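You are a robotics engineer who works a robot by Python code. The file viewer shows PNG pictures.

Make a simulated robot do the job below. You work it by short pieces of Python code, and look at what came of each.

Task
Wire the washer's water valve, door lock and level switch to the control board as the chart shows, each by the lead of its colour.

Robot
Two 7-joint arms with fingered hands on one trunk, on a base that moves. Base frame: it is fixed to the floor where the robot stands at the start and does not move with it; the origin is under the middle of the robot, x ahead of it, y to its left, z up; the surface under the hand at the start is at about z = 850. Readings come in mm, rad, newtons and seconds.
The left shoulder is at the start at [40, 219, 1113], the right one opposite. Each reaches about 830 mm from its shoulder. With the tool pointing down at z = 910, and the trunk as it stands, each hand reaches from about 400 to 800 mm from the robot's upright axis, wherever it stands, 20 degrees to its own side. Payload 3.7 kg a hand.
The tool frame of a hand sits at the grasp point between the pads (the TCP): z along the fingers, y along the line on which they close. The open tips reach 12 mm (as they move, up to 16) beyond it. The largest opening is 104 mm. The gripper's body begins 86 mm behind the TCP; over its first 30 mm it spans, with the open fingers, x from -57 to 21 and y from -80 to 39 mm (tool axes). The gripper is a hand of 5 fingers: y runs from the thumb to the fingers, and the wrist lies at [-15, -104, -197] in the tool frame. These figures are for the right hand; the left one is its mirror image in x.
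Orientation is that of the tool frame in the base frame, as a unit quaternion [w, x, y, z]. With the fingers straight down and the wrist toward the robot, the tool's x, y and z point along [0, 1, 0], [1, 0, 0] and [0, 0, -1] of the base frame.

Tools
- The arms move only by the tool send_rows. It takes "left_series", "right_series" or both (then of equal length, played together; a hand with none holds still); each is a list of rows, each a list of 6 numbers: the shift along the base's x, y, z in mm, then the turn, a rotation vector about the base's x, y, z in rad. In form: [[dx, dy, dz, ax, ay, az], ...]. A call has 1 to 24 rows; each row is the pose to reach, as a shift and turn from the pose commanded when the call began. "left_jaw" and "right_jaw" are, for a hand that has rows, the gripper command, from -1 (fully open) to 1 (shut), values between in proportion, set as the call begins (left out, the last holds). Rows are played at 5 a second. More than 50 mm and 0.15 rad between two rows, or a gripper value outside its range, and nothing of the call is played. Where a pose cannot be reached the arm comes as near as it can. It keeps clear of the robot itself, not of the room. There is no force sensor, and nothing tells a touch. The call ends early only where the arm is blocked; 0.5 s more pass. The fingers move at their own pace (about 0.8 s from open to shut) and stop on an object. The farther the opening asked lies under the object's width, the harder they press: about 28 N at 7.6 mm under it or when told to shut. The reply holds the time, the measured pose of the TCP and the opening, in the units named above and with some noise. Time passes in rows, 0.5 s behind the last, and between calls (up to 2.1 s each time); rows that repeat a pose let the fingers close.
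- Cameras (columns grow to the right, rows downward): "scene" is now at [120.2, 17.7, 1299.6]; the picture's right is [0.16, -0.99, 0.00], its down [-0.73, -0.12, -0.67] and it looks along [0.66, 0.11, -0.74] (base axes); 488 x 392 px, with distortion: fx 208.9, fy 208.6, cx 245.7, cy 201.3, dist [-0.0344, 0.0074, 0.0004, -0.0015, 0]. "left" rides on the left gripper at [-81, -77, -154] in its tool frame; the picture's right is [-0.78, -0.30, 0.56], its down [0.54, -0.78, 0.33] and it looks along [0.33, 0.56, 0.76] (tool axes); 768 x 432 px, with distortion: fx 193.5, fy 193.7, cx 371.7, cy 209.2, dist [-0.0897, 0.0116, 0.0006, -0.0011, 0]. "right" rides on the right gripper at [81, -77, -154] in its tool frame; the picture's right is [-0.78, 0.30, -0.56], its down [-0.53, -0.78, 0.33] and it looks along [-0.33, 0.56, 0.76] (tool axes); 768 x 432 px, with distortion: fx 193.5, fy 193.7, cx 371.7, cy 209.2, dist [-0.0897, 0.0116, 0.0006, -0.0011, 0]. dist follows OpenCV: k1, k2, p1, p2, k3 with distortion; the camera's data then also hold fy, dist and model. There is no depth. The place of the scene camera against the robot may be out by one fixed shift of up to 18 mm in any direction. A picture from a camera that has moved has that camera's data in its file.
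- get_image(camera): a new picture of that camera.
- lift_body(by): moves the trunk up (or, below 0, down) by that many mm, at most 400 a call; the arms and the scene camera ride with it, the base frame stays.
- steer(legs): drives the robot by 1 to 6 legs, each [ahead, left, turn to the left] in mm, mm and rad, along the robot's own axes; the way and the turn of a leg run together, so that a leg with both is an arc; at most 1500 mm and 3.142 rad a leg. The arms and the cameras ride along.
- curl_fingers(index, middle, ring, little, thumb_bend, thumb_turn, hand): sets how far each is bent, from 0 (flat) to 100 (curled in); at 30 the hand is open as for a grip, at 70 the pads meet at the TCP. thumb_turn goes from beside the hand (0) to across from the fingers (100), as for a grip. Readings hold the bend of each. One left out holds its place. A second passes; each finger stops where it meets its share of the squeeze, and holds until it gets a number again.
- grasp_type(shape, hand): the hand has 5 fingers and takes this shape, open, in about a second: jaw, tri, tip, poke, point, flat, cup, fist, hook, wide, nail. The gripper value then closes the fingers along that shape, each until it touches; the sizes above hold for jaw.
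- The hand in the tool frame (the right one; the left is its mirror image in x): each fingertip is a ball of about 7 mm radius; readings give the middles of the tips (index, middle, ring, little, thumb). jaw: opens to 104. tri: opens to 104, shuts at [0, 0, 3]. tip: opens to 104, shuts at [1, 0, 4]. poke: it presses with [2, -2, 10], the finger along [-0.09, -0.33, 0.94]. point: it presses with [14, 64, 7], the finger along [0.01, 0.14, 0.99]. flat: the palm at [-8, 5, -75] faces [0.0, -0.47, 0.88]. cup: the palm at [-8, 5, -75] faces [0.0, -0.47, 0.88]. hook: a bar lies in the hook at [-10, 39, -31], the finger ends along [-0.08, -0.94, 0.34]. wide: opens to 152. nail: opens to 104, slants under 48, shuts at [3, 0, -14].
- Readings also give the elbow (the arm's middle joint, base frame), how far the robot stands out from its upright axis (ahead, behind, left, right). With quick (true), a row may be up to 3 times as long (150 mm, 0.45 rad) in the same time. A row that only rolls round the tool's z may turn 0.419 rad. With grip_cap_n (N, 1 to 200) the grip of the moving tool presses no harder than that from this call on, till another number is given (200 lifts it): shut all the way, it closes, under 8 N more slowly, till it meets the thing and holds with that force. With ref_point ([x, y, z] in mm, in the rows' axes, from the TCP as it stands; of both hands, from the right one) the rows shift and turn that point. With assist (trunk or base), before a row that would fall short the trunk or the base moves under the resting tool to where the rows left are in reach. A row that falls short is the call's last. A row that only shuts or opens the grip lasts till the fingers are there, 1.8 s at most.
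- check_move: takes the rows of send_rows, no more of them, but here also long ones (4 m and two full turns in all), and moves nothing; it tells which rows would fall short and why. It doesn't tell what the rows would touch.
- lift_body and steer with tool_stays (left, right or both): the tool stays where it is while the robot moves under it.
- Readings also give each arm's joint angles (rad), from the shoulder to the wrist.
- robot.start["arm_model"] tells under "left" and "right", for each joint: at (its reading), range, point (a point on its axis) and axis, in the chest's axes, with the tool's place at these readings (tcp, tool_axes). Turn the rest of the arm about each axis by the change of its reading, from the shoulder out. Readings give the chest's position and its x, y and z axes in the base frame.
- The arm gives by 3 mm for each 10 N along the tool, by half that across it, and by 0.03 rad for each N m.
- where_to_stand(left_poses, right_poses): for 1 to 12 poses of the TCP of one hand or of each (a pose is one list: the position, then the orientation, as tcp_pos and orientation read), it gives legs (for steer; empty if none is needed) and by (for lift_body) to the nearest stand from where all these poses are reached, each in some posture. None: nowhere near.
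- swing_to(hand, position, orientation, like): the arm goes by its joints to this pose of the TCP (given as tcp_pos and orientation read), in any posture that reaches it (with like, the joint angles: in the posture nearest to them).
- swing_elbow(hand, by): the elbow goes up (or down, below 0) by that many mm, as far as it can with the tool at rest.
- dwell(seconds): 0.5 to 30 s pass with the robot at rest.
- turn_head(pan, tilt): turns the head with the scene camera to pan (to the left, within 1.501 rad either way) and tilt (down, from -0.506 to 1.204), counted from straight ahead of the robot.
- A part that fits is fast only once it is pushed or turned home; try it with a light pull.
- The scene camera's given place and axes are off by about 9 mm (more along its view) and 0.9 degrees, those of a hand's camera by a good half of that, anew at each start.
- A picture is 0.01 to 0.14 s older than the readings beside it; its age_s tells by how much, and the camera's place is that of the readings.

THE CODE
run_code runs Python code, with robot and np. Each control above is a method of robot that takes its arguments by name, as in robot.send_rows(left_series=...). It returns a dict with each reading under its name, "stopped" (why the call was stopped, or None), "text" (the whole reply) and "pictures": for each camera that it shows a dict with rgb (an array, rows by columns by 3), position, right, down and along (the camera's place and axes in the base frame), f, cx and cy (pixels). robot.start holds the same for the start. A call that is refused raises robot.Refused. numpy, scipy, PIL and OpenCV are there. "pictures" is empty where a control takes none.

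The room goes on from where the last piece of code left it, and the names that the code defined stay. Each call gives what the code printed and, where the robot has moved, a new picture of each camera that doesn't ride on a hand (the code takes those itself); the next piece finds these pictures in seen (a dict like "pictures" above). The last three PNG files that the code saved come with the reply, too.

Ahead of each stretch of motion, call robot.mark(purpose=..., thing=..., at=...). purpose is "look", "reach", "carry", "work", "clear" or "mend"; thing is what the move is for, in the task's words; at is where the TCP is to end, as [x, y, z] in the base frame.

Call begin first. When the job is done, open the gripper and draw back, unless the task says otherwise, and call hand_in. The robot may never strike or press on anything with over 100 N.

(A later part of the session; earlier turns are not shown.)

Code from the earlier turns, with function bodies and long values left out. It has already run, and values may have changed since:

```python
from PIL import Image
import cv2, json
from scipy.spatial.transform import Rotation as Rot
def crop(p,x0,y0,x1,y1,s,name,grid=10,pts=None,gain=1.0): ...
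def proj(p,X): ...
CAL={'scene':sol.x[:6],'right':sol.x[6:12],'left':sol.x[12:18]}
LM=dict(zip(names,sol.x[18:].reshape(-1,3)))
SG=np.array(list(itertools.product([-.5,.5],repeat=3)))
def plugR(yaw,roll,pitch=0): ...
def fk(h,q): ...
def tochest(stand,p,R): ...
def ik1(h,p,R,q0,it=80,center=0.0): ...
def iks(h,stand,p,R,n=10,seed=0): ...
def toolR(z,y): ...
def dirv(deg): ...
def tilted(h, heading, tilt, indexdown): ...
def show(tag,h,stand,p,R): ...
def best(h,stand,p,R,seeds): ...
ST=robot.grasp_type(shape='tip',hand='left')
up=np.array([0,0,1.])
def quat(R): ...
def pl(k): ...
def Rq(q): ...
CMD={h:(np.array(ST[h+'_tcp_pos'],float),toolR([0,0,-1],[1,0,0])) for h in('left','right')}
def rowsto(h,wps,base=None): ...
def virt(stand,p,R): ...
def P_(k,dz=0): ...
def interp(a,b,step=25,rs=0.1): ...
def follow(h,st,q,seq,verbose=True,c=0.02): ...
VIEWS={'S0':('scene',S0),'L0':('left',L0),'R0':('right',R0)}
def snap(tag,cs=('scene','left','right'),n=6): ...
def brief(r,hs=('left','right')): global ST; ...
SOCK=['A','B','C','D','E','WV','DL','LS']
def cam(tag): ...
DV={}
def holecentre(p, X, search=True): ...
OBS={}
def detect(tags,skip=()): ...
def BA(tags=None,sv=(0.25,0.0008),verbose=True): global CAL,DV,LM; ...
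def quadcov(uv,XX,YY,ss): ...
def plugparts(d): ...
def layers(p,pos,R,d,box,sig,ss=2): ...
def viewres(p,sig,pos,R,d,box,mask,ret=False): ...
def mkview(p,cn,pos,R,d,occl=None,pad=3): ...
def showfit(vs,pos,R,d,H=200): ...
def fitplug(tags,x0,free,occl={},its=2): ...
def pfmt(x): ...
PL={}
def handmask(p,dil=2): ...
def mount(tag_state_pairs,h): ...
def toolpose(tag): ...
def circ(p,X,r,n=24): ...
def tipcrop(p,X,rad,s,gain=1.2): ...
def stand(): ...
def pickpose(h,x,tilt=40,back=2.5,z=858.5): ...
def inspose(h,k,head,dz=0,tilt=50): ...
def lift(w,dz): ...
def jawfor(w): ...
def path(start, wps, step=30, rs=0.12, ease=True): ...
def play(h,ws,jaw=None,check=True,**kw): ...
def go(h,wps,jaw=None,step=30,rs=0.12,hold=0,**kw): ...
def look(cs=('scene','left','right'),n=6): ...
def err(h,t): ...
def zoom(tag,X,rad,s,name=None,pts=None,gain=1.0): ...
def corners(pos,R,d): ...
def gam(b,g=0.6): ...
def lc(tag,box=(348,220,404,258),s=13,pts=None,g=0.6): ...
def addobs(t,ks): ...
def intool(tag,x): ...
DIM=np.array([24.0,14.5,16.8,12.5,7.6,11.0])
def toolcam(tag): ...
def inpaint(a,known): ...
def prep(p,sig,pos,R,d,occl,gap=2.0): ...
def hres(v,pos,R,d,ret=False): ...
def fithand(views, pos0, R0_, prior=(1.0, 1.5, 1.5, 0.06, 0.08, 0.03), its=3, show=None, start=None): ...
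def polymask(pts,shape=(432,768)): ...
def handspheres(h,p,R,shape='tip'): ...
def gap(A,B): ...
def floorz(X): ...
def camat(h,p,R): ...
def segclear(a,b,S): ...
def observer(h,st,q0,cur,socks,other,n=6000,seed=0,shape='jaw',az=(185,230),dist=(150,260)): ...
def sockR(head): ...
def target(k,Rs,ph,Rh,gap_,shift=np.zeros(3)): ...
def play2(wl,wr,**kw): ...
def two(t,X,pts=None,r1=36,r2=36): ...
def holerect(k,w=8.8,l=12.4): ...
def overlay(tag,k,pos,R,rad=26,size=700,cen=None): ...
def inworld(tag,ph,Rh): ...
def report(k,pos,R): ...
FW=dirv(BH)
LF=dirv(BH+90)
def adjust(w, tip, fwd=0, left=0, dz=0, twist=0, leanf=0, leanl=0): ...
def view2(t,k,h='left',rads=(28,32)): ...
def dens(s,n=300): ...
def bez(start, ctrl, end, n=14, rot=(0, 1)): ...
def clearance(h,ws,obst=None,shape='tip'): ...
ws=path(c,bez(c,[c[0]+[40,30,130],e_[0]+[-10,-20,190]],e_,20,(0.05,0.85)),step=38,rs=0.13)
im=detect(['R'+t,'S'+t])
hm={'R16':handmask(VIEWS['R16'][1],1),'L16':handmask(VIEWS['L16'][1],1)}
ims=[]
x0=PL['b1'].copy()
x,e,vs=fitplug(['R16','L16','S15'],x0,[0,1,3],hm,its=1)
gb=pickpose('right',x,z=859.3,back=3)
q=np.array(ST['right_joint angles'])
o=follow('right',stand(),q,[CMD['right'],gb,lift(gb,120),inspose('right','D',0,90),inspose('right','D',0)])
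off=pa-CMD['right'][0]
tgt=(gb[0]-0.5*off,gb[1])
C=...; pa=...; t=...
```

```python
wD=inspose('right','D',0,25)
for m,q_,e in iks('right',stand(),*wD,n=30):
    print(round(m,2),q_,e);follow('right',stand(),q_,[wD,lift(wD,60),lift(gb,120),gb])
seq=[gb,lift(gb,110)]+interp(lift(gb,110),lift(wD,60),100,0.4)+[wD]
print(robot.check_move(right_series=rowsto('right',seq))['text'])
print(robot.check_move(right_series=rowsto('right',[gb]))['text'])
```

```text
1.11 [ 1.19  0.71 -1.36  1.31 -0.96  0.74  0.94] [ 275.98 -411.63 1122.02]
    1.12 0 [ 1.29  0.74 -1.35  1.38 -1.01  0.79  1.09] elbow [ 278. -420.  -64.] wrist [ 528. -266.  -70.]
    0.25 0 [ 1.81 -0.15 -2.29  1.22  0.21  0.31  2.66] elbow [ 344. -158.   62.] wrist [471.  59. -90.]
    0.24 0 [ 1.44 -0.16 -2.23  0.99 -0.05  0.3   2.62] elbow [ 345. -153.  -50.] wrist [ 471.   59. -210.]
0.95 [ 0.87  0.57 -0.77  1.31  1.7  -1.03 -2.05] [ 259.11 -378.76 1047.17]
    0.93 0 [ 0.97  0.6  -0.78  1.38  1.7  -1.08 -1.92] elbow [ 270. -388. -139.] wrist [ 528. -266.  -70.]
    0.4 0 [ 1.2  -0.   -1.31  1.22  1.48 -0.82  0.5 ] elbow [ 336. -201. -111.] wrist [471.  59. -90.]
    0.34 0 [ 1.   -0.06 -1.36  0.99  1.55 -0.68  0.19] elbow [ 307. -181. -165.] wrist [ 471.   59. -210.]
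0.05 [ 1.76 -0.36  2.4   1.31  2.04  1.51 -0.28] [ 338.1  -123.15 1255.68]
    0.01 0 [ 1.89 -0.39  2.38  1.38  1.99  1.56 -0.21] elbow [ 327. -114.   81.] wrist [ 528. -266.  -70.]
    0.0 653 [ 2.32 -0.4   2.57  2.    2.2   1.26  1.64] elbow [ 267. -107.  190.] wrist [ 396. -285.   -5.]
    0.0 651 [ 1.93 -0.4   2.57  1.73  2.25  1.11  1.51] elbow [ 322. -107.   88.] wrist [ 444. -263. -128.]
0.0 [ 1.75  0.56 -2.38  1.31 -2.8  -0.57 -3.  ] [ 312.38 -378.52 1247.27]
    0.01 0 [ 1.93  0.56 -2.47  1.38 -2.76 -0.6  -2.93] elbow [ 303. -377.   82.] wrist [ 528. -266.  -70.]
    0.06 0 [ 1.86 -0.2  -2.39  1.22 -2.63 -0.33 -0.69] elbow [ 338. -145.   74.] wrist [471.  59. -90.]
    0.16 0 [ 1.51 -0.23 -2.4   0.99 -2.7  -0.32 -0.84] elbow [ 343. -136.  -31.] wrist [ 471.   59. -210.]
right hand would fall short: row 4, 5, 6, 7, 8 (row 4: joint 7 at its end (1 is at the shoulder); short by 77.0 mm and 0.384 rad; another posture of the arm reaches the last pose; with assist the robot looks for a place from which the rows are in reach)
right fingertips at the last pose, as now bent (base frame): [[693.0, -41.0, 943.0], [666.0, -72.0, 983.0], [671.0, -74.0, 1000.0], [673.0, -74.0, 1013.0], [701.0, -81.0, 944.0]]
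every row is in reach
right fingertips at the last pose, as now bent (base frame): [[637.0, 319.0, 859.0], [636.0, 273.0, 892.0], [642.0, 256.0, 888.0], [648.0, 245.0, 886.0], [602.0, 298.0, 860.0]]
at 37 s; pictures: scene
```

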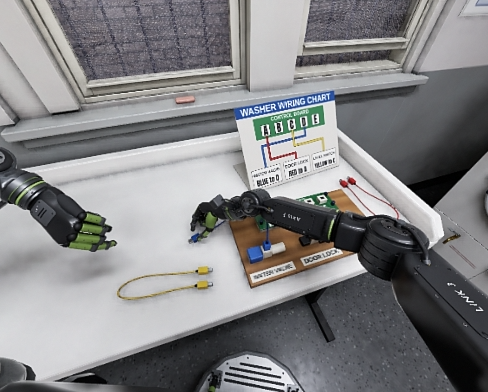

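```python
def swingsim(h,q0,q1,n=16):
    st=stand();Rz=Rot.from_euler('z',st[2]).as_matrix();ws=[]
    for s in np.linspace(0,1,n):
        p,R,_,_=fk(h,q0+(q1-q0)*s);ws.append((Rz@p+[st[0],st[1],st[3]],Rz@R))
    return ws
hi=(gb[0]+[-10,-10,125],gb[1]);hi2=lift(gb,105)
qa=follow('right',stand(),q,[CMD['right'],hi],False)[0][2]
qb=ik1('right',*tochest(stand(),*hi2),np.array([1.2,0,-1.31,1.22,1.48,-0.82,0.5]),40,0.02)[0];print(qa,qb)
ws=swingsim('right',qa,qb);print(np.round([w[0] for w in ws]).tolist());print(clearance('right',ws));print([round(gap(handspheres('right',*w),handspheres('left',*CMD['left']))) for w in ws])
```

```text
[ 1.3   0.07 -1.47  1.31 -1.54  0.71 -2.59] [ 1.19  0.   -1.35  1.21  1.51 -0.77  0.48]
[[612.0, 298.0, 986.0], [606.0, 326.0, 1026.0], [613.0, 343.0, 1069.0], [630.0, 348.0, 1108.0], [657.0, 343.0, 1138.0], [688.0, 330.0, 1156.0], [720.0, 312.0, 1159.0], [748.0, 293.0, 1147.0], [768.0, 276.0, 1122.0], [777.0, 264.0, 1089.0], [773.0, 258.0, 1053.0], [758.0, 259.0, 1018.0], [732.0, 266.0, 989.0], [698.0, 278.0, 969.0], [661.0, 292.0, 962.0], [622.0, 308.0, 966.0]]
[(110, 109), (141, 115), (151, 115), (161, 114), (169, 113), (168, 112), (167, 111), (140, 110), (109, 84), (91, 65), (88, 68), (100, 88), (118, 105), (103, 104), (98, 101), (105, 98)]
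[174, 141, 121, 133, 162, 167, 182, 196, 214, 221, 227, 231, 210, 194, 190, 174]
at 37 s; pictures: none, as the robot has not moved
```

```python
robot.mark(purpose='mend',thing='wrist posture for the rolled second blue plug',at=[float(v) for v in hi2[0]])
go('right',[hi],step=35)
r=robot.swing_to(hand='right',position=[float(v) for v in hi2[0]],orientation=[float(v) for v in quat(hi2[1])],like=[float(v) for v in qb]);brief(r,['right']);CMD['right']=hi2
seq=[gb,lift(gb,110)]+interp(lift(gb,110),lift(wD,60),100,0.4)+[wD,lift(wD,-30)]
print(robot.check_move(right_series=rowsto('right',seq))['text'])
robot.mark(purpose='reach',thing='blue lead, second plug',at=[float(v) for v in gb[0]])
go('right',[lift(gb,18)],step=28)
t=look();pa,Ra=err('right',t)
C=corners(x[:3],plugR(*x[3:6]),DIM)
Image.fromarray(np.hstack([zoom('R'+t,x[:3],40,9,pts=C),zoom('L'+t,x[:3],24,15,pts=C)])).save('a.png')
```

```text
t 38.9 stopped None base [130.7, 189.5, -0.239] chest [133.7, 190.8, 1212.1]
right [610.4, 296.7, 989.7] [-0.298, 0.467, 0.815, 0.17] w 24.6 q [1.414, 0.084, -1.614, 1.347, -1.415, 0.597, -2.569] tips [-0.4, 20.4, 4.1] [-0.1, -21.2, 3.0]
t 43.4 stopped None base [130.7, 189.5, -0.239] chest [134.0, 191.2, 1213.0]
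right [622.7, 307.2, 965.6] [-0.297, 0.468, 0.815, 0.17] w 24.6 q [1.204, 0.012, -1.374, 1.234, 1.513, -0.763, 0.496] tips [-0.4, 20.4, 4.1] [-0.1, -21.2, 3.0]
every row is in reach
right fingertips at the last pose, as now bent (base frame): [[694.0, -41.0, 912.0], [667.0, -71.0, 952.0], [672.0, -73.0, 969.0], [674.0, -74.0, 982.0], [702.0, -81.0, 913.0]]
t 44.9 stopped None base [130.7, 189.5, -0.239] chest [133.6, 190.9, 1210.9]
right [622.9, 307.0, 879.6] [-0.297, 0.468, 0.815, 0.169] w 24.6 q [1.091, -0.028, -1.457, 1.073, 1.6, -0.637, 0.286] tips [-0.4, 20.4, 4.1] [-0.1, -21.2, 3.0]
actual-cmd [0.71 0.17 0.91] rot(mrad) [-3.05  1.77 -2.01]
at 45 s; pictures: scene, a.png
```

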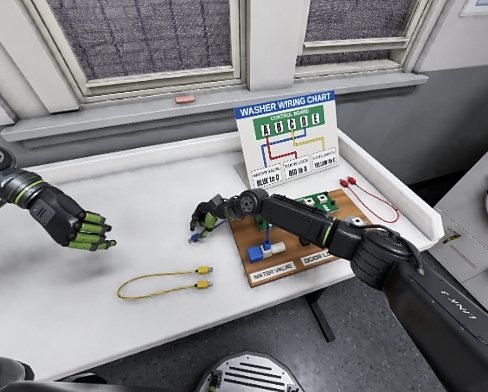

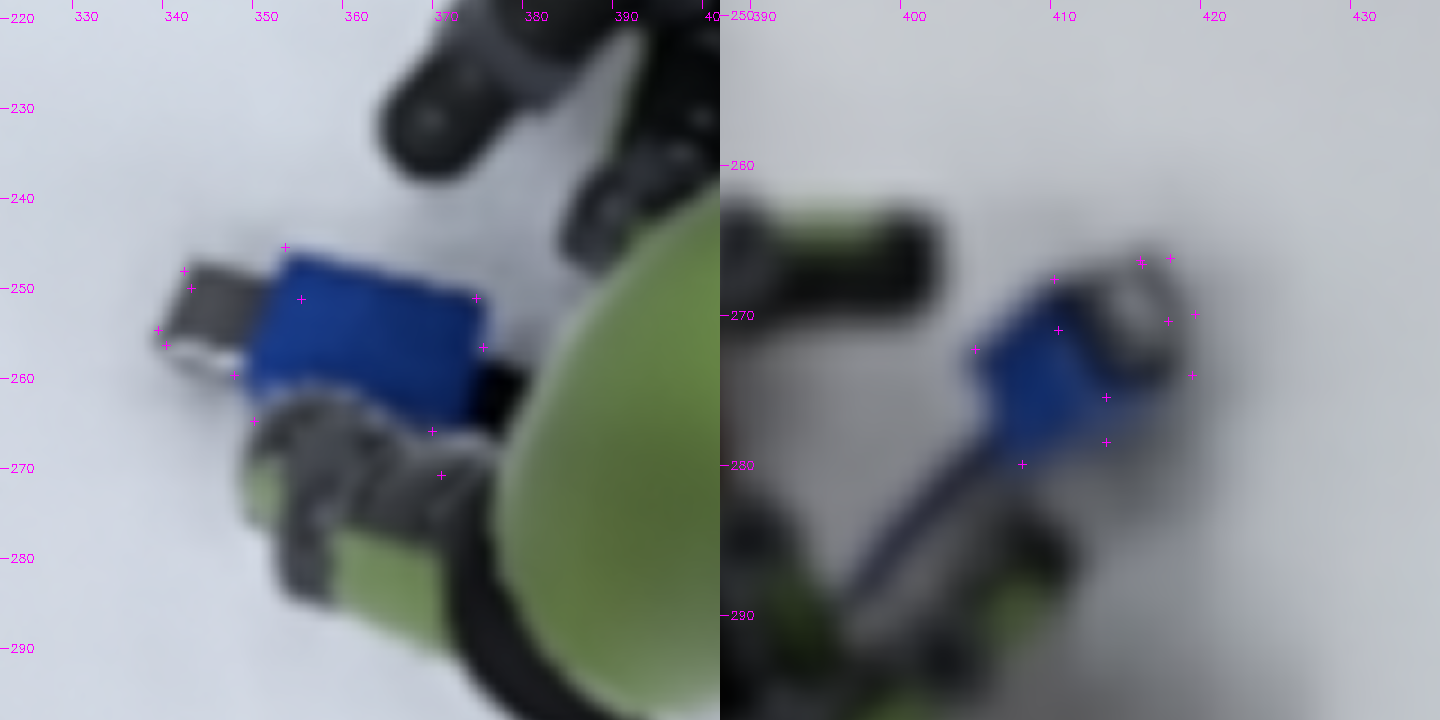

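```python
off=pa-CMD['right'][0];tgt=(gb[0]-0.6*off-0.4*dirv(np.degrees(x[3])),gb[1])
go('right',[tgt],step=9)
t0_=look(('right','left'));pa,Ra=err('right',t0_);print('to goal',gb[0]-pa)
a=zoom('R'+t0_,x[:3],40,9,pts=C)
play('right',[CMD['right']],jaw=1.0)
t=look(('right','left'));err('right',t)
Image.fromarray(np.vstack([np.hstack([a,zoom('R'+t,x[:3],40,9,pts=C)]),np.hstack([zoom('L'+t0_,x[:3],24,15,pts=C),zoom('L'+t,x[:3],24,15,pts=C)])])).save('a.png');print(t0_,t)
```

```text
t 46.0 stopped None base [130.7, 189.5, -0.239] chest [133.3, 190.8, 1211.0]
right [621.6, 306.7, 861.9] [-0.297, 0.467, 0.816, 0.169] w 24.7 q [1.054, -0.042, -1.445, 1.03, 1.611, -0.63, 0.227] tips [-0.4, 20.4, 4.1] [1.2, -21.0, 2.9]
actual-cmd [-0.78  1.52  0.71] rot(mrad) [-3.51  2.03 -2.46]
to goal [ 1.01 -1.07 -0.16]
t 46.7 stopped None base [130.7, 189.5, -0.239] chest [133.1, 190.8, 1211.0]
right [621.7, 307.4, 862.7] [-0.299, 0.467, 0.815, 0.17] w 5.7 q [1.054, -0.042, -1.445, 1.03, 1.611, -0.63, 0.227] tips [-0.4, 12.5, 5.5] [1.5, -17.1, 3.8]
actual-cmd [-1.36 -0.37  1.97] rot(mrad) [-1.41 -0.29 -1.51]
18 19
at 47 s; pictures: scene, a.png
```

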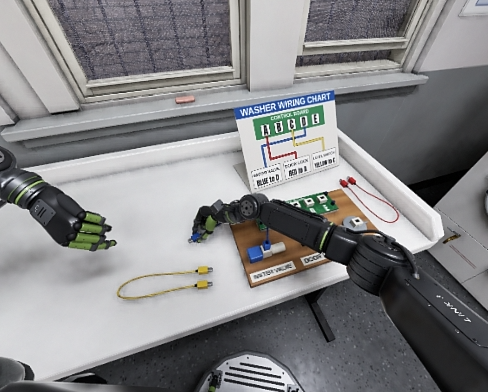

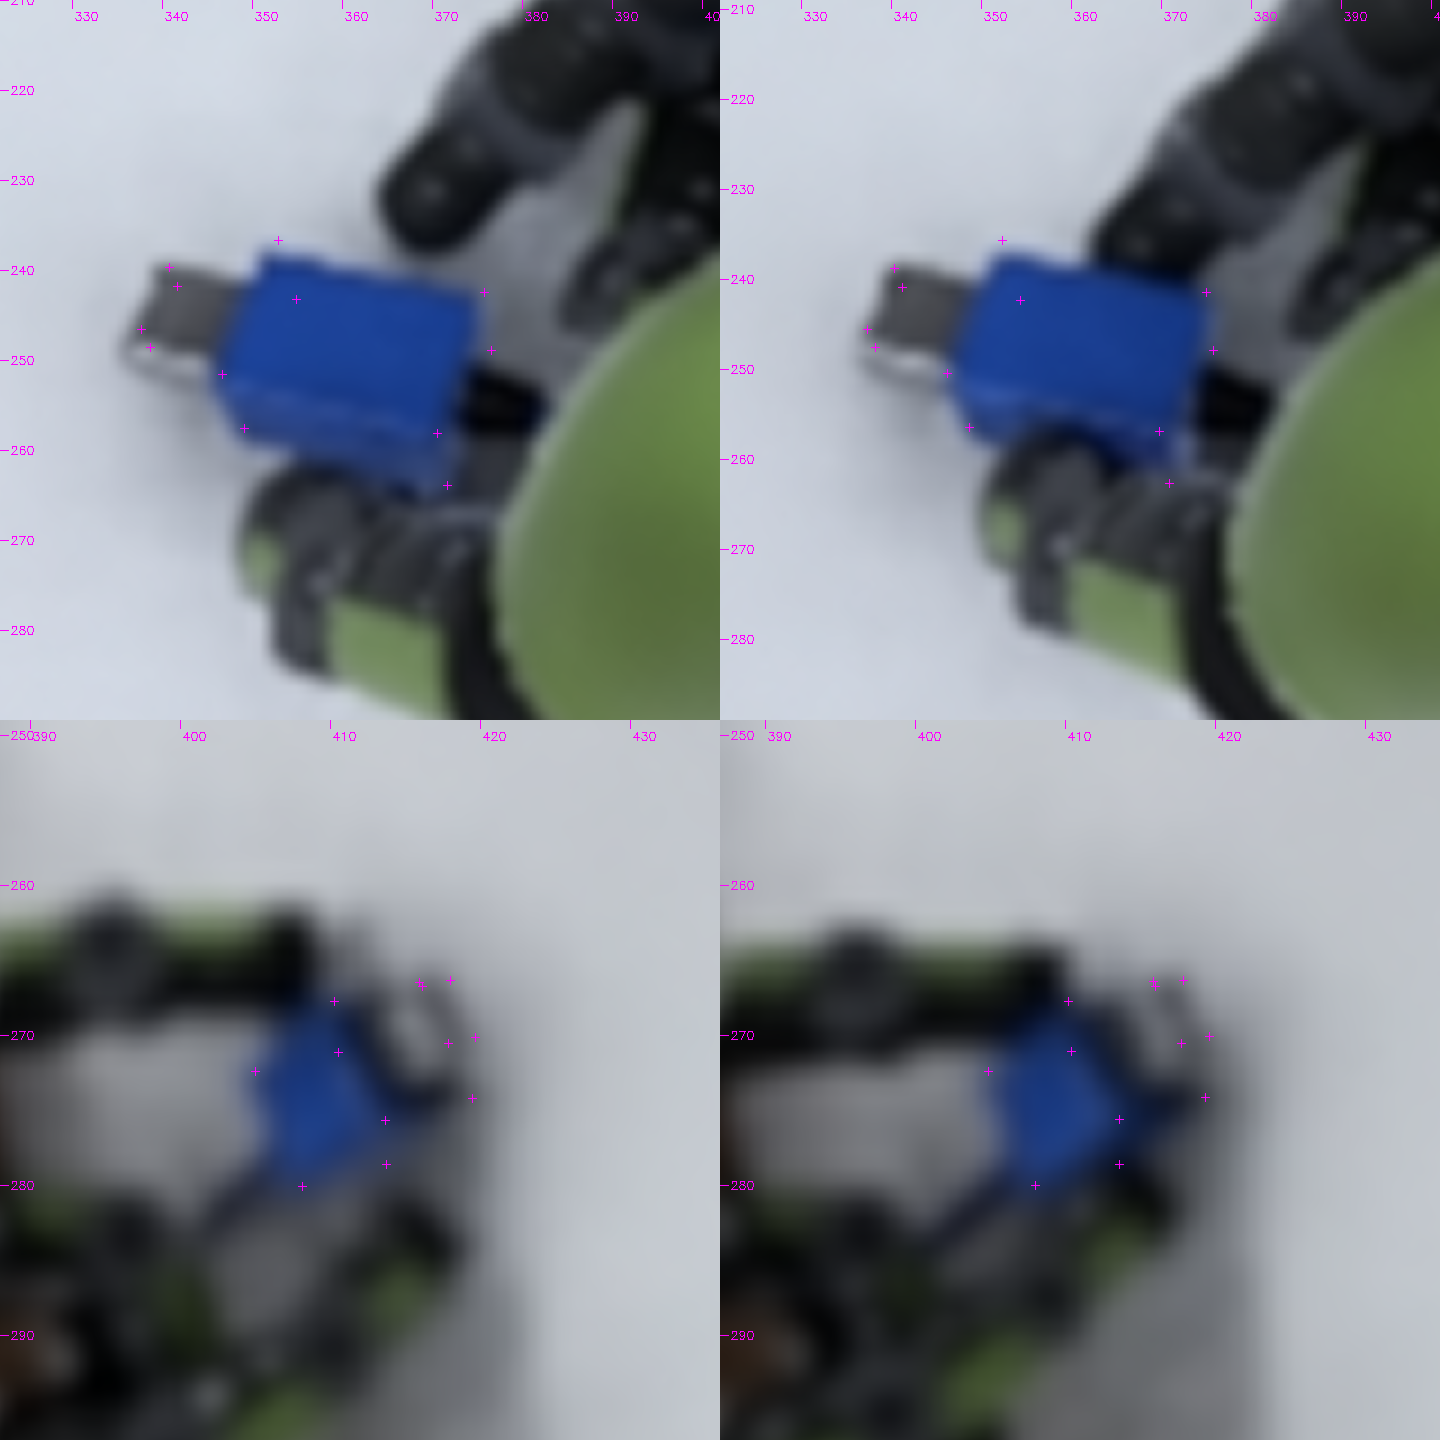

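```python
thumbR=polymask([(390,259),(372,258),(364,257),(360,255),(353,256),(349,260),(346,268),(346,290),(390,290)])
p6,R6=intool('R18',PL['b1']);print(p6,R6.T);sh=[]
for t_,oc in(('R18',thumbR),('R19',thumbR)):
    ph,Rh=fithand([(toolcam(t_),1.0,oc)],p6,R6,prior=(2,2,2,0.08,0.08,0.08),show=sh);print(t_,ph,'tip',ph+Rh[:,0]*24.5,Rh[:,0])
Image.fromarray(np.hstack(sh)).save('b.png')
def seatR(Rh,Rtool):
    # seated plug axes nearest to the present ones: x down, y (narrow side) across the row
    y=FW*np.sign((Rtool@Rh[:,1])@FW);x=-up;return np.c_[x,y,np.cross(x,y)]
Rn=inspose('right','D',0)[1];Rs=seatR(R6,Rn);hv=target('D',Rs,ph,R6,32)
print(np.degrees(Rot.from_matrix(hv[1]@Rn.T).as_rotvec()))
c=CMD['right'];c1=lift(c,25)
ws=path(c,[c1],step=13,ease=False)+path(c1,bez(c1,[c[0]+[10,0,150],[790,60,1050],hv[0]+[5,0,70]],hv,24,(0.08,0.85)),step=32,rs=0.13)
print(len(ws),clearance('right',ws),np.round([w[0] for w in ws]).tolist())
print(robot.check_move(right_series=rowsto('right',ws[:24]))['text'])
```

```text
[ 0.88 -0.87  5.59] [[ 0.77 -0.    0.64]
 [ 0.64 -0.   -0.77]
 [ 0.    1.   -0.  ]]
shift [ 0.54  1.16 -1.76] rot deg [1.1  0.7  0.67] sd [0.39 1.09 0.5 ] [1.76 0.66 1.19] rms 0.41
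R18 [ 2.03 -2.64  5.04] tip [21.02 -3.   20.53] [ 0.77 -0.01  0.63]
shift [ 0.66  0.87 -0.38] rot deg [3.62 1.07 0.63] sd [0.4  1.12 0.52] [1.68 0.72 1.22] rms 0.5
R19 [ 1.94 -1.26  5.34] tip [20.92 -1.77 20.83] [ 0.77 -0.02  0.63]
[ 0.16 -0.08 -0.2 ]
21 [(12, 15), (25, 25), (40, 39), (54, 65), (69, 84), (77, 98), (83, 95), (76, 92), (84, 89), (90, 90), (95, 93), (99, 99), (102, 108), (103, 119), (104, 126), (103, 130), (100, 132), (94, 133), (83, 135), (59, 134), (48, 131)] [[622.0, 307.0, 873.0], [622.0, 307.0, 885.0], [624.0, 305.0, 901.0], [633.0, 294.0, 929.0], [644.0, 276.0, 952.0], [657.0, 253.0, 970.0], [669.0, 229.0, 984.0], [679.0, 204.0, 995.0], [689.0, 180.0, 1003.0], [697.0, 156.0, 1010.0], [704.0, 133.0, 1015.0], [709.0, 109.0, 1019.0], [713.0, 87.0, 1021.0], [716.0, 64.0, 1022.0], [718.0, 42.0, 1022.0], [718.0, 20.0, 1021.0], [716.0, -1.0, 1017.0], [712.0, -22.0, 1011.0], [705.0, -43.0, 999.0], [696.0, -60.0, 974.0], [695.0, -61.0, 963.0]]
every row is in reach
right fingertips at the last pose, as now bent (base frame): [[696.0, -47.0, 959.0], [666.0, -71.0, 1000.0], [671.0, -73.0, 1018.0], [672.0, -74.0, 1031.0], [701.0, -77.0, 960.0]]
at 47 s; pictures: scene, b.png
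```

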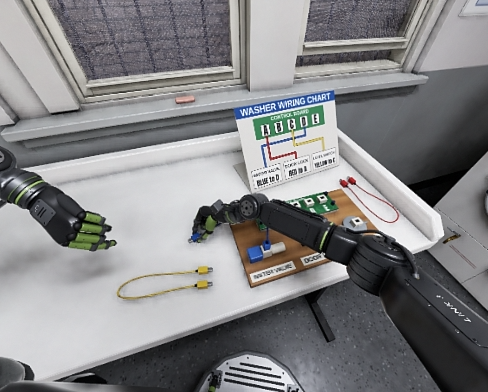

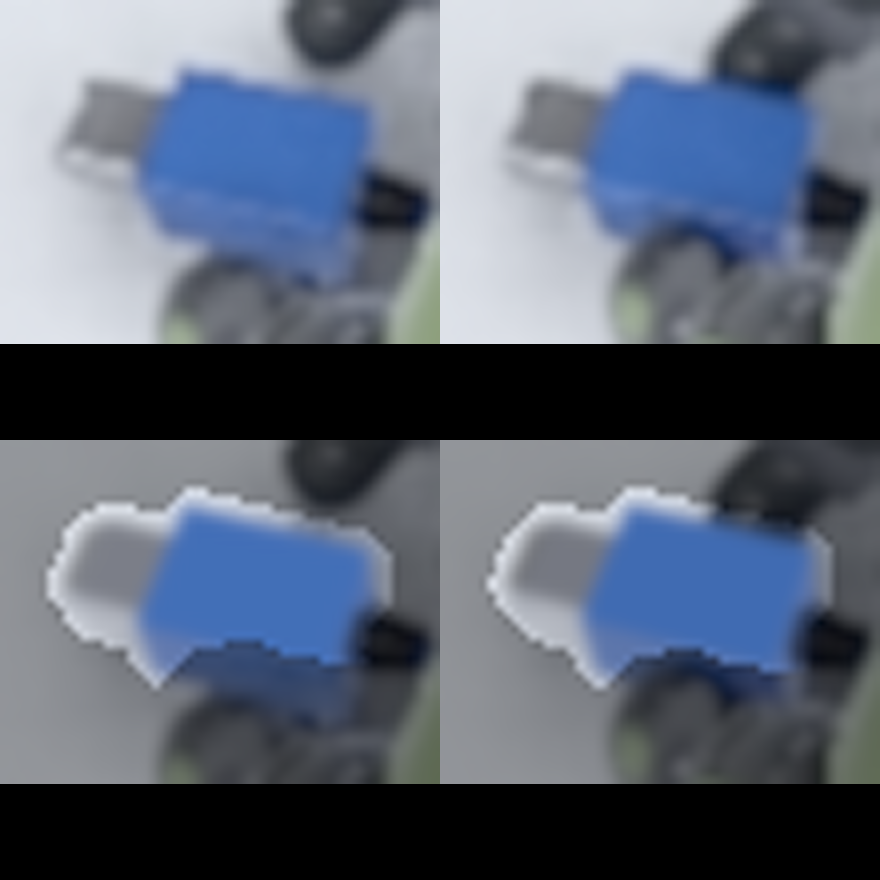

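```python
def plugparts(d):
    L,W,H,l,w,h=d[:6];c=2.2;t=1.8
    body=SG*[L,W,H]
    tip=SG*[l-c,w,h]+[L/2+(l-c)/2,0,0]
    nose=SG*[c,w,h]+[L/2+l-c/2,0,0];nose[4:,1]*=(w-2*t)/w;nose[4:,2]*=(h-0.4)/h
    boot=SG*[6,5.5,5.5]+[-L/2-3,0,0]
    cord=SG*[14,3.2,3.2]+[-L/2-13,0,0]
    return [cord,boot,body,tip,nose]
ph19,Rh19=ph,Rh
robot.mark(purpose='carry',thing='blue lead to control board socket D',at=[float(v) for v in hv[0]])
play('right',ws)
t=look();pa,Ra=err('right',t)
crop(VIEWS['R'+t][1],0,0,768,432,2,'a.png',grid=50)
pw,Rw=inworld('R'+t,ph,R6)
Image.fromarray(np.hstack([overlay('R'+t,None,None,Rw,42,cen=LM['D']+30*up),overlay('R'+t,'D',pw,Rw,42,cen=LM['D']+30*up)])).save('b.png')
crop(VIEWS['S'+t][1],215,150,375,280,8,'c.png');
```

```text
t 51.4 stopped None base [130.7, 189.5, -0.239] chest [134.3, 190.7, 1211.9]
right [694.5, -62.1, 965.1] [0.419, -0.097, 0.902, 0.045] w 12.4 q [1.014, 0.663, -0.995, 1.36, 1.864, -0.92, -2.025] tips [1.1, 12.1, 3.9] [1.3, -15.1, 1.9]
actual-cmd [-0.46 -0.87  0.62] rot(mrad) [-3.41  4.63 -2.28]
at 51 s; pictures: scene, a.png, b.png, c.png
```

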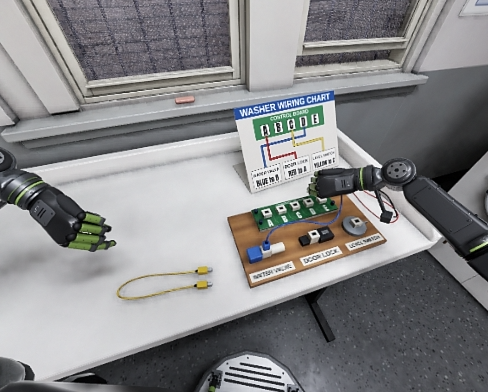

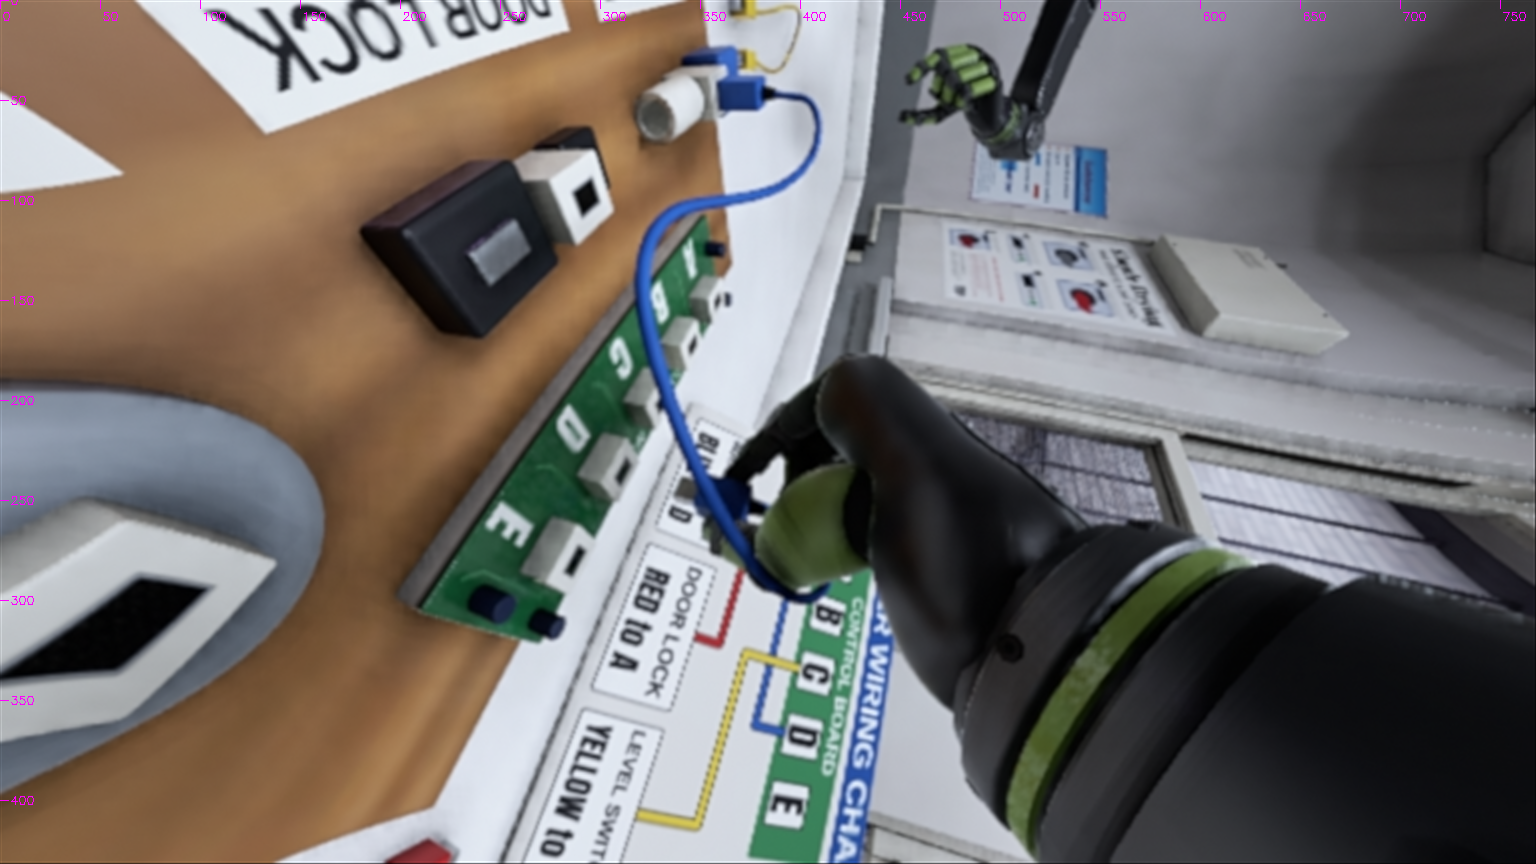

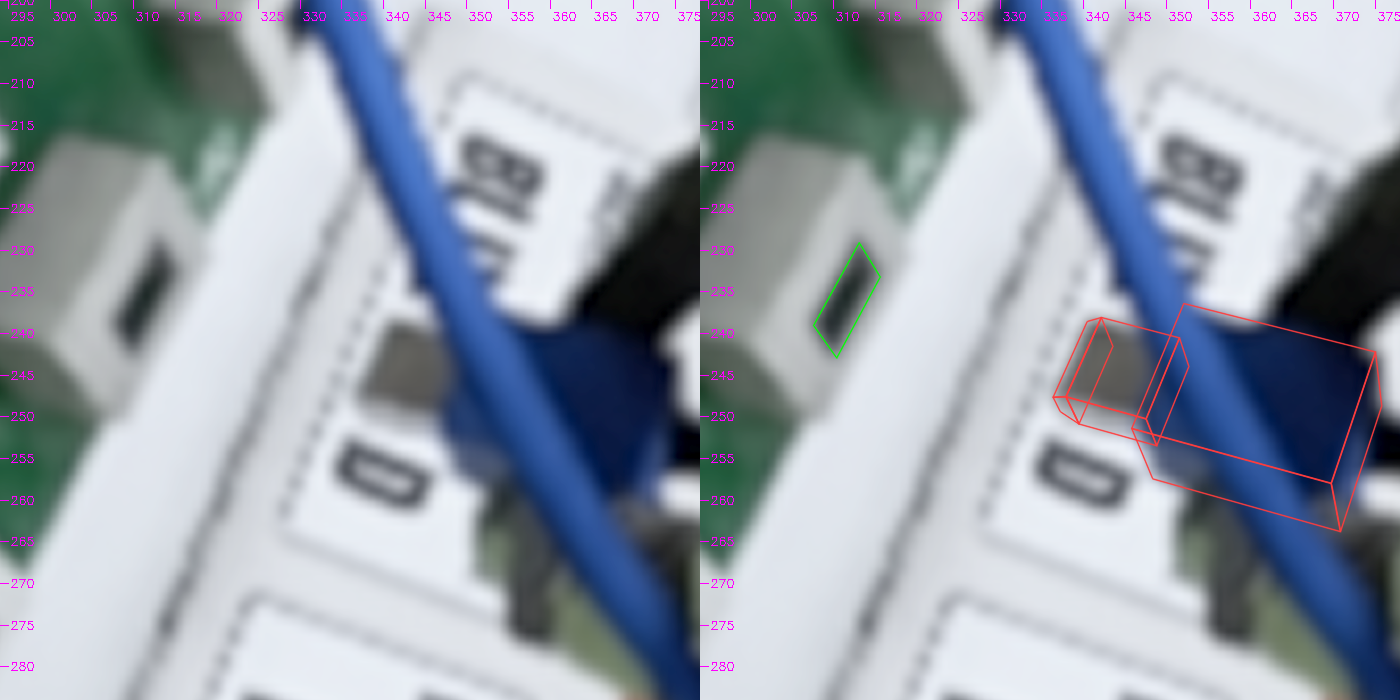

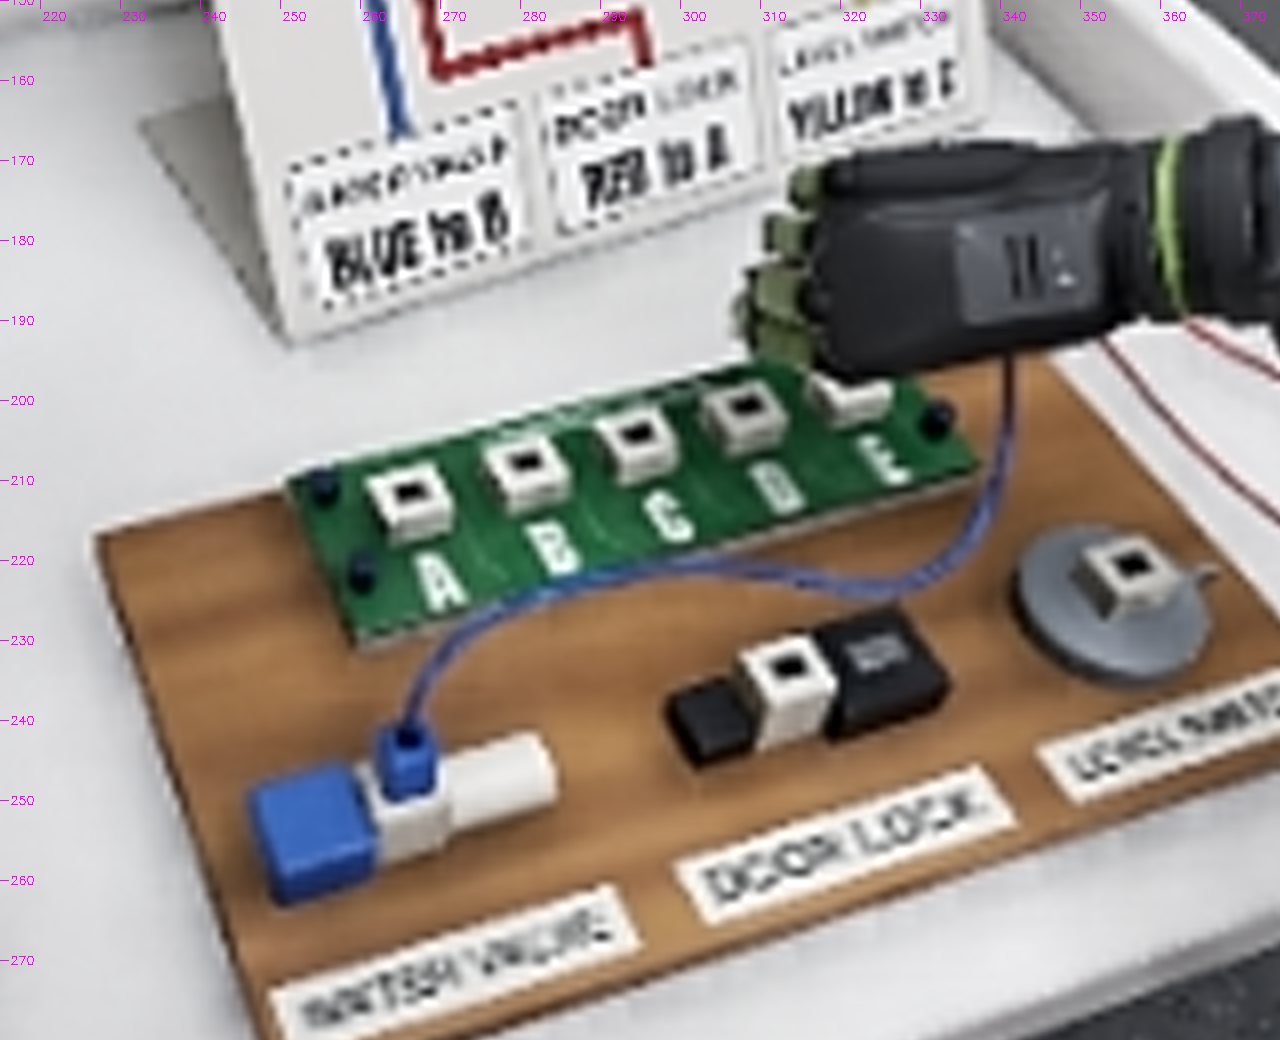

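```python
OBS['R20']={};addobs('R20',['B','D','E','DL','LS']);detect(['S20']);OBS['S20']={k:v for k,v in OBS['S20'].items() if k in('A','B','C','D','DL','LS')}
BA(sv=(0.45,0.0015),verbose=False);print(CAL['left'][:3],np.degrees(CAL['left'][3:]),CAL['right'][:3],np.degrees(CAL['right'][3:]),{k:LM[k] for k in SOCK})
for t_ in('R20','R15','R9','L9','L8'):
    o=OBS[t_];print(t_,(proj(cam(t_),[LM[k] for k in o])-list(o.values())).ravel(),DV[t_][:3],DV[t_][3:]*1000)
x0=PL['b1'].copy();hm['R17']=handmask(VIEWS['R17'][1],1);hm['R18']=thumbR
x,e,vs=fitplug(['R16','R17','R18','L16','S15'],x0,[0,1,3],hm,its=1);print(pfmt(x),e)
p6,R6=intool('R18',x);print(p6)
cableR=polymask([(337,222),(349,222),(354,237),(368,262),(356,266),(350,252),(345,241)])
sh=[]
for t_,oc in(('R18',thumbR),('R19',thumbR),('R20',thumbR|cableR)):
    ph,Rh=fithand([(toolcam(t_),1.0,oc)],p6,R6,prior=(2,1,2,0.08,0.08,0.06),show=sh);print(t_,ph,'tip',ph+Rh[:,0]*24.5,Rh[:,0])
Image.fromarray(np.hstack(sh)).save('b.png')
```

```text
R20 B shift 1.5 [-0.39 -0.29]
R20 D shift 0.64 [-0.22 -0.22]
R20 E shift 0.57 [-0.05 -0.46]
R20 DL shift 0.13 [-0.1   0.05]
Traceback (most recent call last):
  File "code55", line 2, in <module>
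    OBS['R20']={};addobs('R20',['B','D','E','DL','LS']);detect(['S20']);OBS['S20']={k:v for k,v in OBS['S20'].items() if k in('A','B','C','D','DL','LS')}
                  ~~~~~~^^^^^^^^^^^^^^^^^^^^^^^^^^^^^^^
  File "code29", line 4, in addobs
    r=holecentre(cam(t),LM[k]);OBS.setdefault(t,{})[k]=r[0];print(t,k,'shift',round(r[1],2),r[0]-proj(cam(t),LM[k])[0])
                                                       ~^^^
TypeError: 'NoneType' object is not subscriptable
at 51 s; pictures: none, as the robot has not moved
```

```python
detect(['S20']);OBS['S20']={k:v for k,v in OBS['S20'].items() if k in('A','B','C','D','DL','LS')}
BA(sv=(0.45,0.0015),verbose=False);print(CAL['left'][:3],np.degrees(CAL['left'][3:]),CAL['right'][:3],np.degrees(CAL['right'][3:]),{k:LM[k] for k in SOCK})
for t_ in('R20','R15','R9','L9','L8'):
    o=OBS[t_];print(t_,(proj(cam(t_),[LM[k] for k in o])-list(o.values())).ravel(),DV[t_][:3],DV[t_][3:]*1000)
x0=PL['b1'].copy();hm['R17']=handmask(VIEWS['R17'][1],1);hm['R18']=thumbR
x,e,vs=fitplug(['R16','R17','R18','L16','S15'],x0,[0,1,3],hm,its=1);print(pfmt(x),e)
p6,R6=intool('R18',x);print(p6)
cableR=polymask([(337,222),(349,222),(354,237),(368,262),(356,266),(350,252),(345,241)])
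sh=[]
for t_,oc in(('R18',thumbR),('R19',thumbR),('R20',thumbR|cableR)):
    ph,Rh=fithand([(toolcam(t_),1.0,oc)],p6,R6,prior=(2,1,2,0.08,0.08,0.06),show=sh);print(t_,ph,'tip',ph+Rh[:,0]*24.5,Rh[:,0])
Image.fromarray(np.hstack(sh)).save('b.png')
def rect(tag,k,half=16,s=20):
    p=cam(tag);tt=np.arange(-half,half,1/s);U,V=np.meshgrid(tt,tt)
    uv=proj(p,LM[k]-V.reshape(-1,1)*FW-U.reshape(-1,1)*LF).reshape(*U.shape,2).astype(np.float32)
    b=np.clip(cv2.remap(p['rgb'].astype(np.float32),uv[...,0],uv[...,1],cv2.INTER_CUBIC),0,255).astype(np.uint8).copy()
    for i in range(-half,half+1):
        X=int((i+half)*s);L=14 if i%5==0 else 6;cv2.line(b,(X,half*s-L),(X,half*s),(255,0,0));cv2.line(b,(half*s-L,X),(half*s,X),(255,0,0))
    return b
Image.fromarray(np.hstack([rect('R20','LS'),rect('R20','DL')])).save('a.png')
```

```text
[ 1.88  1.84 -1.38] [-0.65  0.49  0.07] [ 5.15 -3.41 -1.22] [ 0.13 -0.01 -0.53] {'A': array([664.74,  85.06, 901.63]), 'B': array([675.68,  36.16, 901.62]), 'C': array([686.61, -12.74, 901.67]), 'D': array([697.56, -61.57, 901.7 ]), 'E': array([ 708.52, -110.4 ,  901.68]), 'WV': array([536.33, 107.57, 901.58]), 'DL': array([569.24, -39.04, 901.69]), 'LS': array([ 602.11, -186.02,  901.48])}
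R20 [ 0.07  0.09  0.01 -0.06 -0.02  0.02 -0.03 -0.02] [ 0.06  0.03 -0.43] [-0.99  1.11  0.47]
R15 [ 0.02  0.04  0.01 -0.03 -0.04 -0.16 -0.01 -0.    0.01  0.08] [ 0.04 -0.21 -0.15] [ 3.02 -0.02 -0.81]
R9 [ 0.01  0.01  0.01  0.03  0.    0.   -0.02 -0.05 -0.02  0.  ] [-0.21 -0.    0.19] [ 0.05 -0.85 -0.14]
L9 [-0.02 -0.02] [-0.43 -0.37  0.11] [ 0.79 -0.89 -0.  ]
L8 [ 0.    0.03 -0.07 -0.03  0.11  0.01] [0.35 0.17 0.38] [-0.    0.98 -1.11]
pos [617.59 311.92 857.4 ] yaw/roll/pitch [120.68  90.     0.  ] dims [24.  14.5 16.8 12.5  7.6 11. ] 13.490108927363826
[ 0.99 -1.08  5.68]
shift [ 0.55  0.54 -1.33] rot deg [2.01 0.42 0.2 ] sd [0.29 0.8  0.38] [1.77 0.69 1.25] rms 0.4
R18 [ 1.75 -2.41  5.62] tip [20.6  -2.75 21.26] [ 0.77 -0.01  0.64]
shift [ 0.59  0.45 -0.02] rot deg [4.37 0.98 0.39] sd [0.29 0.79 0.38] [1.63 0.69 1.21] rms 0.49
R19 [ 1.73 -1.11  5.71] tip [20.64 -1.68 21.28] [ 0.77 -0.02  0.64]
shift [-0.22  0.2  -0.13] rot deg [-2.81  1.16  2.96] sd [0.28 0.77 0.39] [1.97 0.83 1.49] rms 0.64
R20 [ 0.95 -1.21  5.38] tip [20.52 -1.89 20.11] [ 0.8  -0.03  0.6 ]
at 51 s; pictures: b.png, a.png
```

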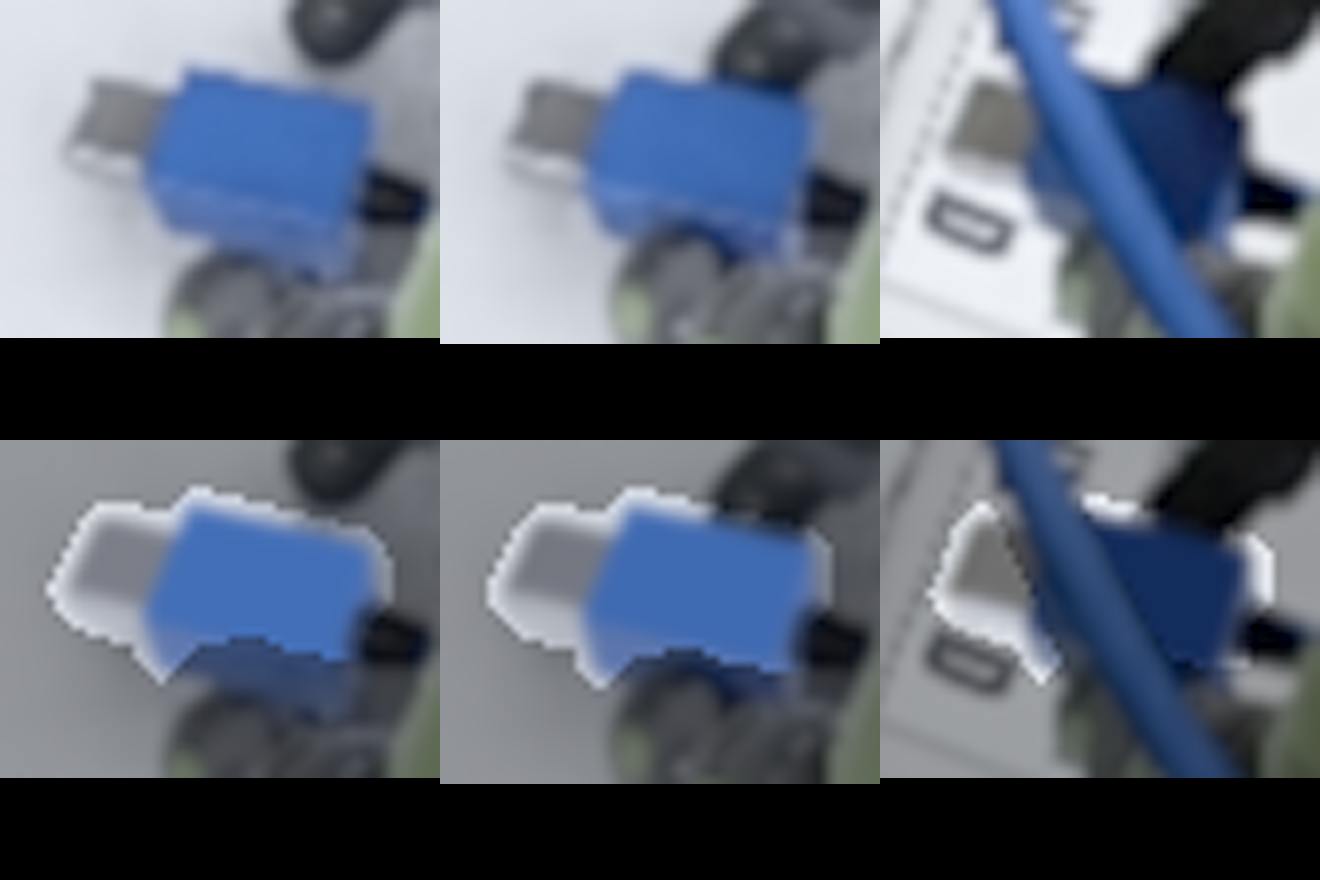

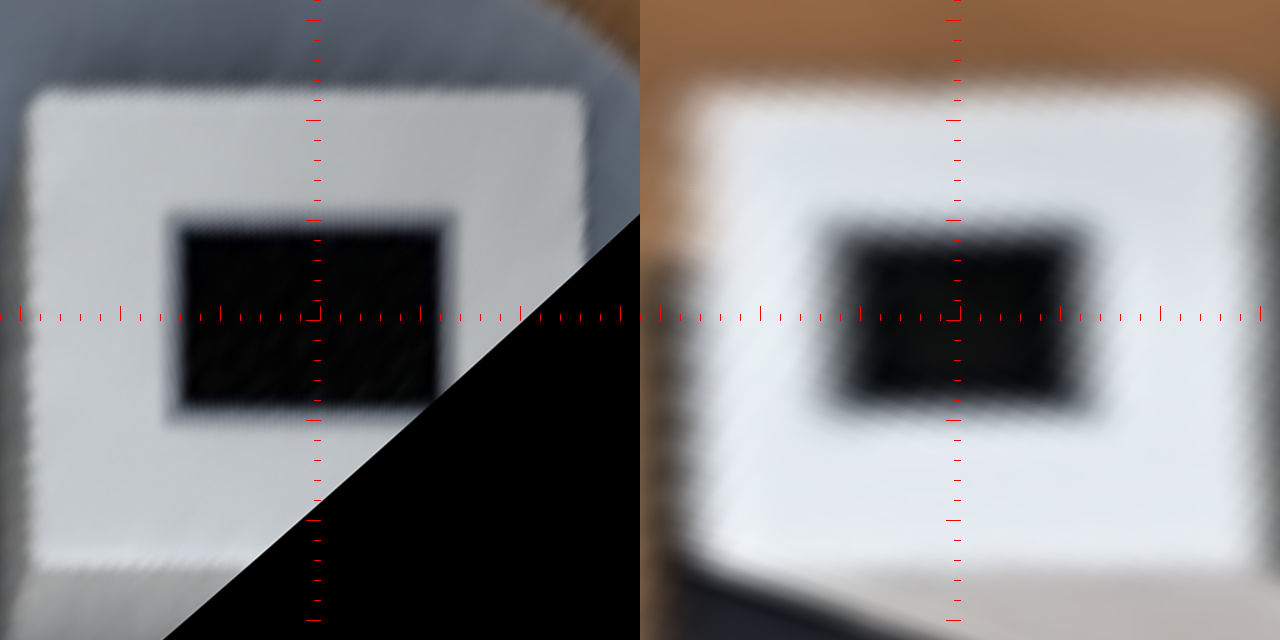

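```python
def holerect(k,w=9,l=13):return LM[k]+np.array([[1,1],[1,-1],[-1,-1],[-1,1]])/2*[w,l]@np.array([FW,LF])
def meanpose(a,b,t=.5):return a[0]*(1-t)+b[0]*t,Rot.from_matrix([a[1],b[1]]).mean([1-t,t]).as_matrix()
ph20=(ph,Rh)
ph,Rh=meanpose((np.array([1.5,-1.1,5.7]),R6),ph20,0.6)
def comp(h,tag,w,k=0.8):
    pa,Ra=toolpose(tag);dp=pa-CMD[h][0];dr=Rot.from_matrix(Ra@CMD[h][1].T).as_rotvec()
    return w[0]-k*dp,Rot.from_rotvec(-k*dr).as_matrix()@w[1]
Rs=seatR(Rh,CMD['right'][1]);w=comp('right','R20',target('D',Rs,ph,Rh,4.5))
robot.mark(purpose='carry',thing='blue lead to control board socket D',at=[float(v) for v in w[0]])
go('right',[w],step=10)
t=look(('right','scene'));pa,Ra=err('right',t)
def own(h,t,k,rad=26):
    tag=h[0].upper()+t;pw,Rw=inworld(tag,ph,Rh);report(k,pw,Rw)
    Image.fromarray(np.hstack([overlay(tag,None,None,Rw,rad,cen=LM[k]+14*up),overlay(tag,k,pw,Rw,rad,cen=LM[k]+14*up)])).save('a.png')
own('right',t,'D');crop(VIEWS['R'+t][1],0,0,768,432,2,'b.png',grid=50);
```

```text
t 52.8 stopped None base [130.7, 189.5, -0.239] chest [134.2, 190.5, 1211.8]
right [695.2, -62.3, 934.5] [0.436, -0.08, 0.895, 0.05] w 12.4 q [0.925, 0.649, -0.963, 1.344, 1.871, -0.846, -2.108] tips [1.1, 12.1, 3.9] [1.3, -15.1, 1.9]
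actual-cmd [ 0.2  -0.04 -0.06] rot(mrad) [-1.4  -1.6  -2.19]
tip: fwd 1.02 left 0.78 up 3.65 | axis lean fwd 0.3 left -0.0 deg | twist 0.0
at 53 s; pictures: scene, a.png, b.png
```

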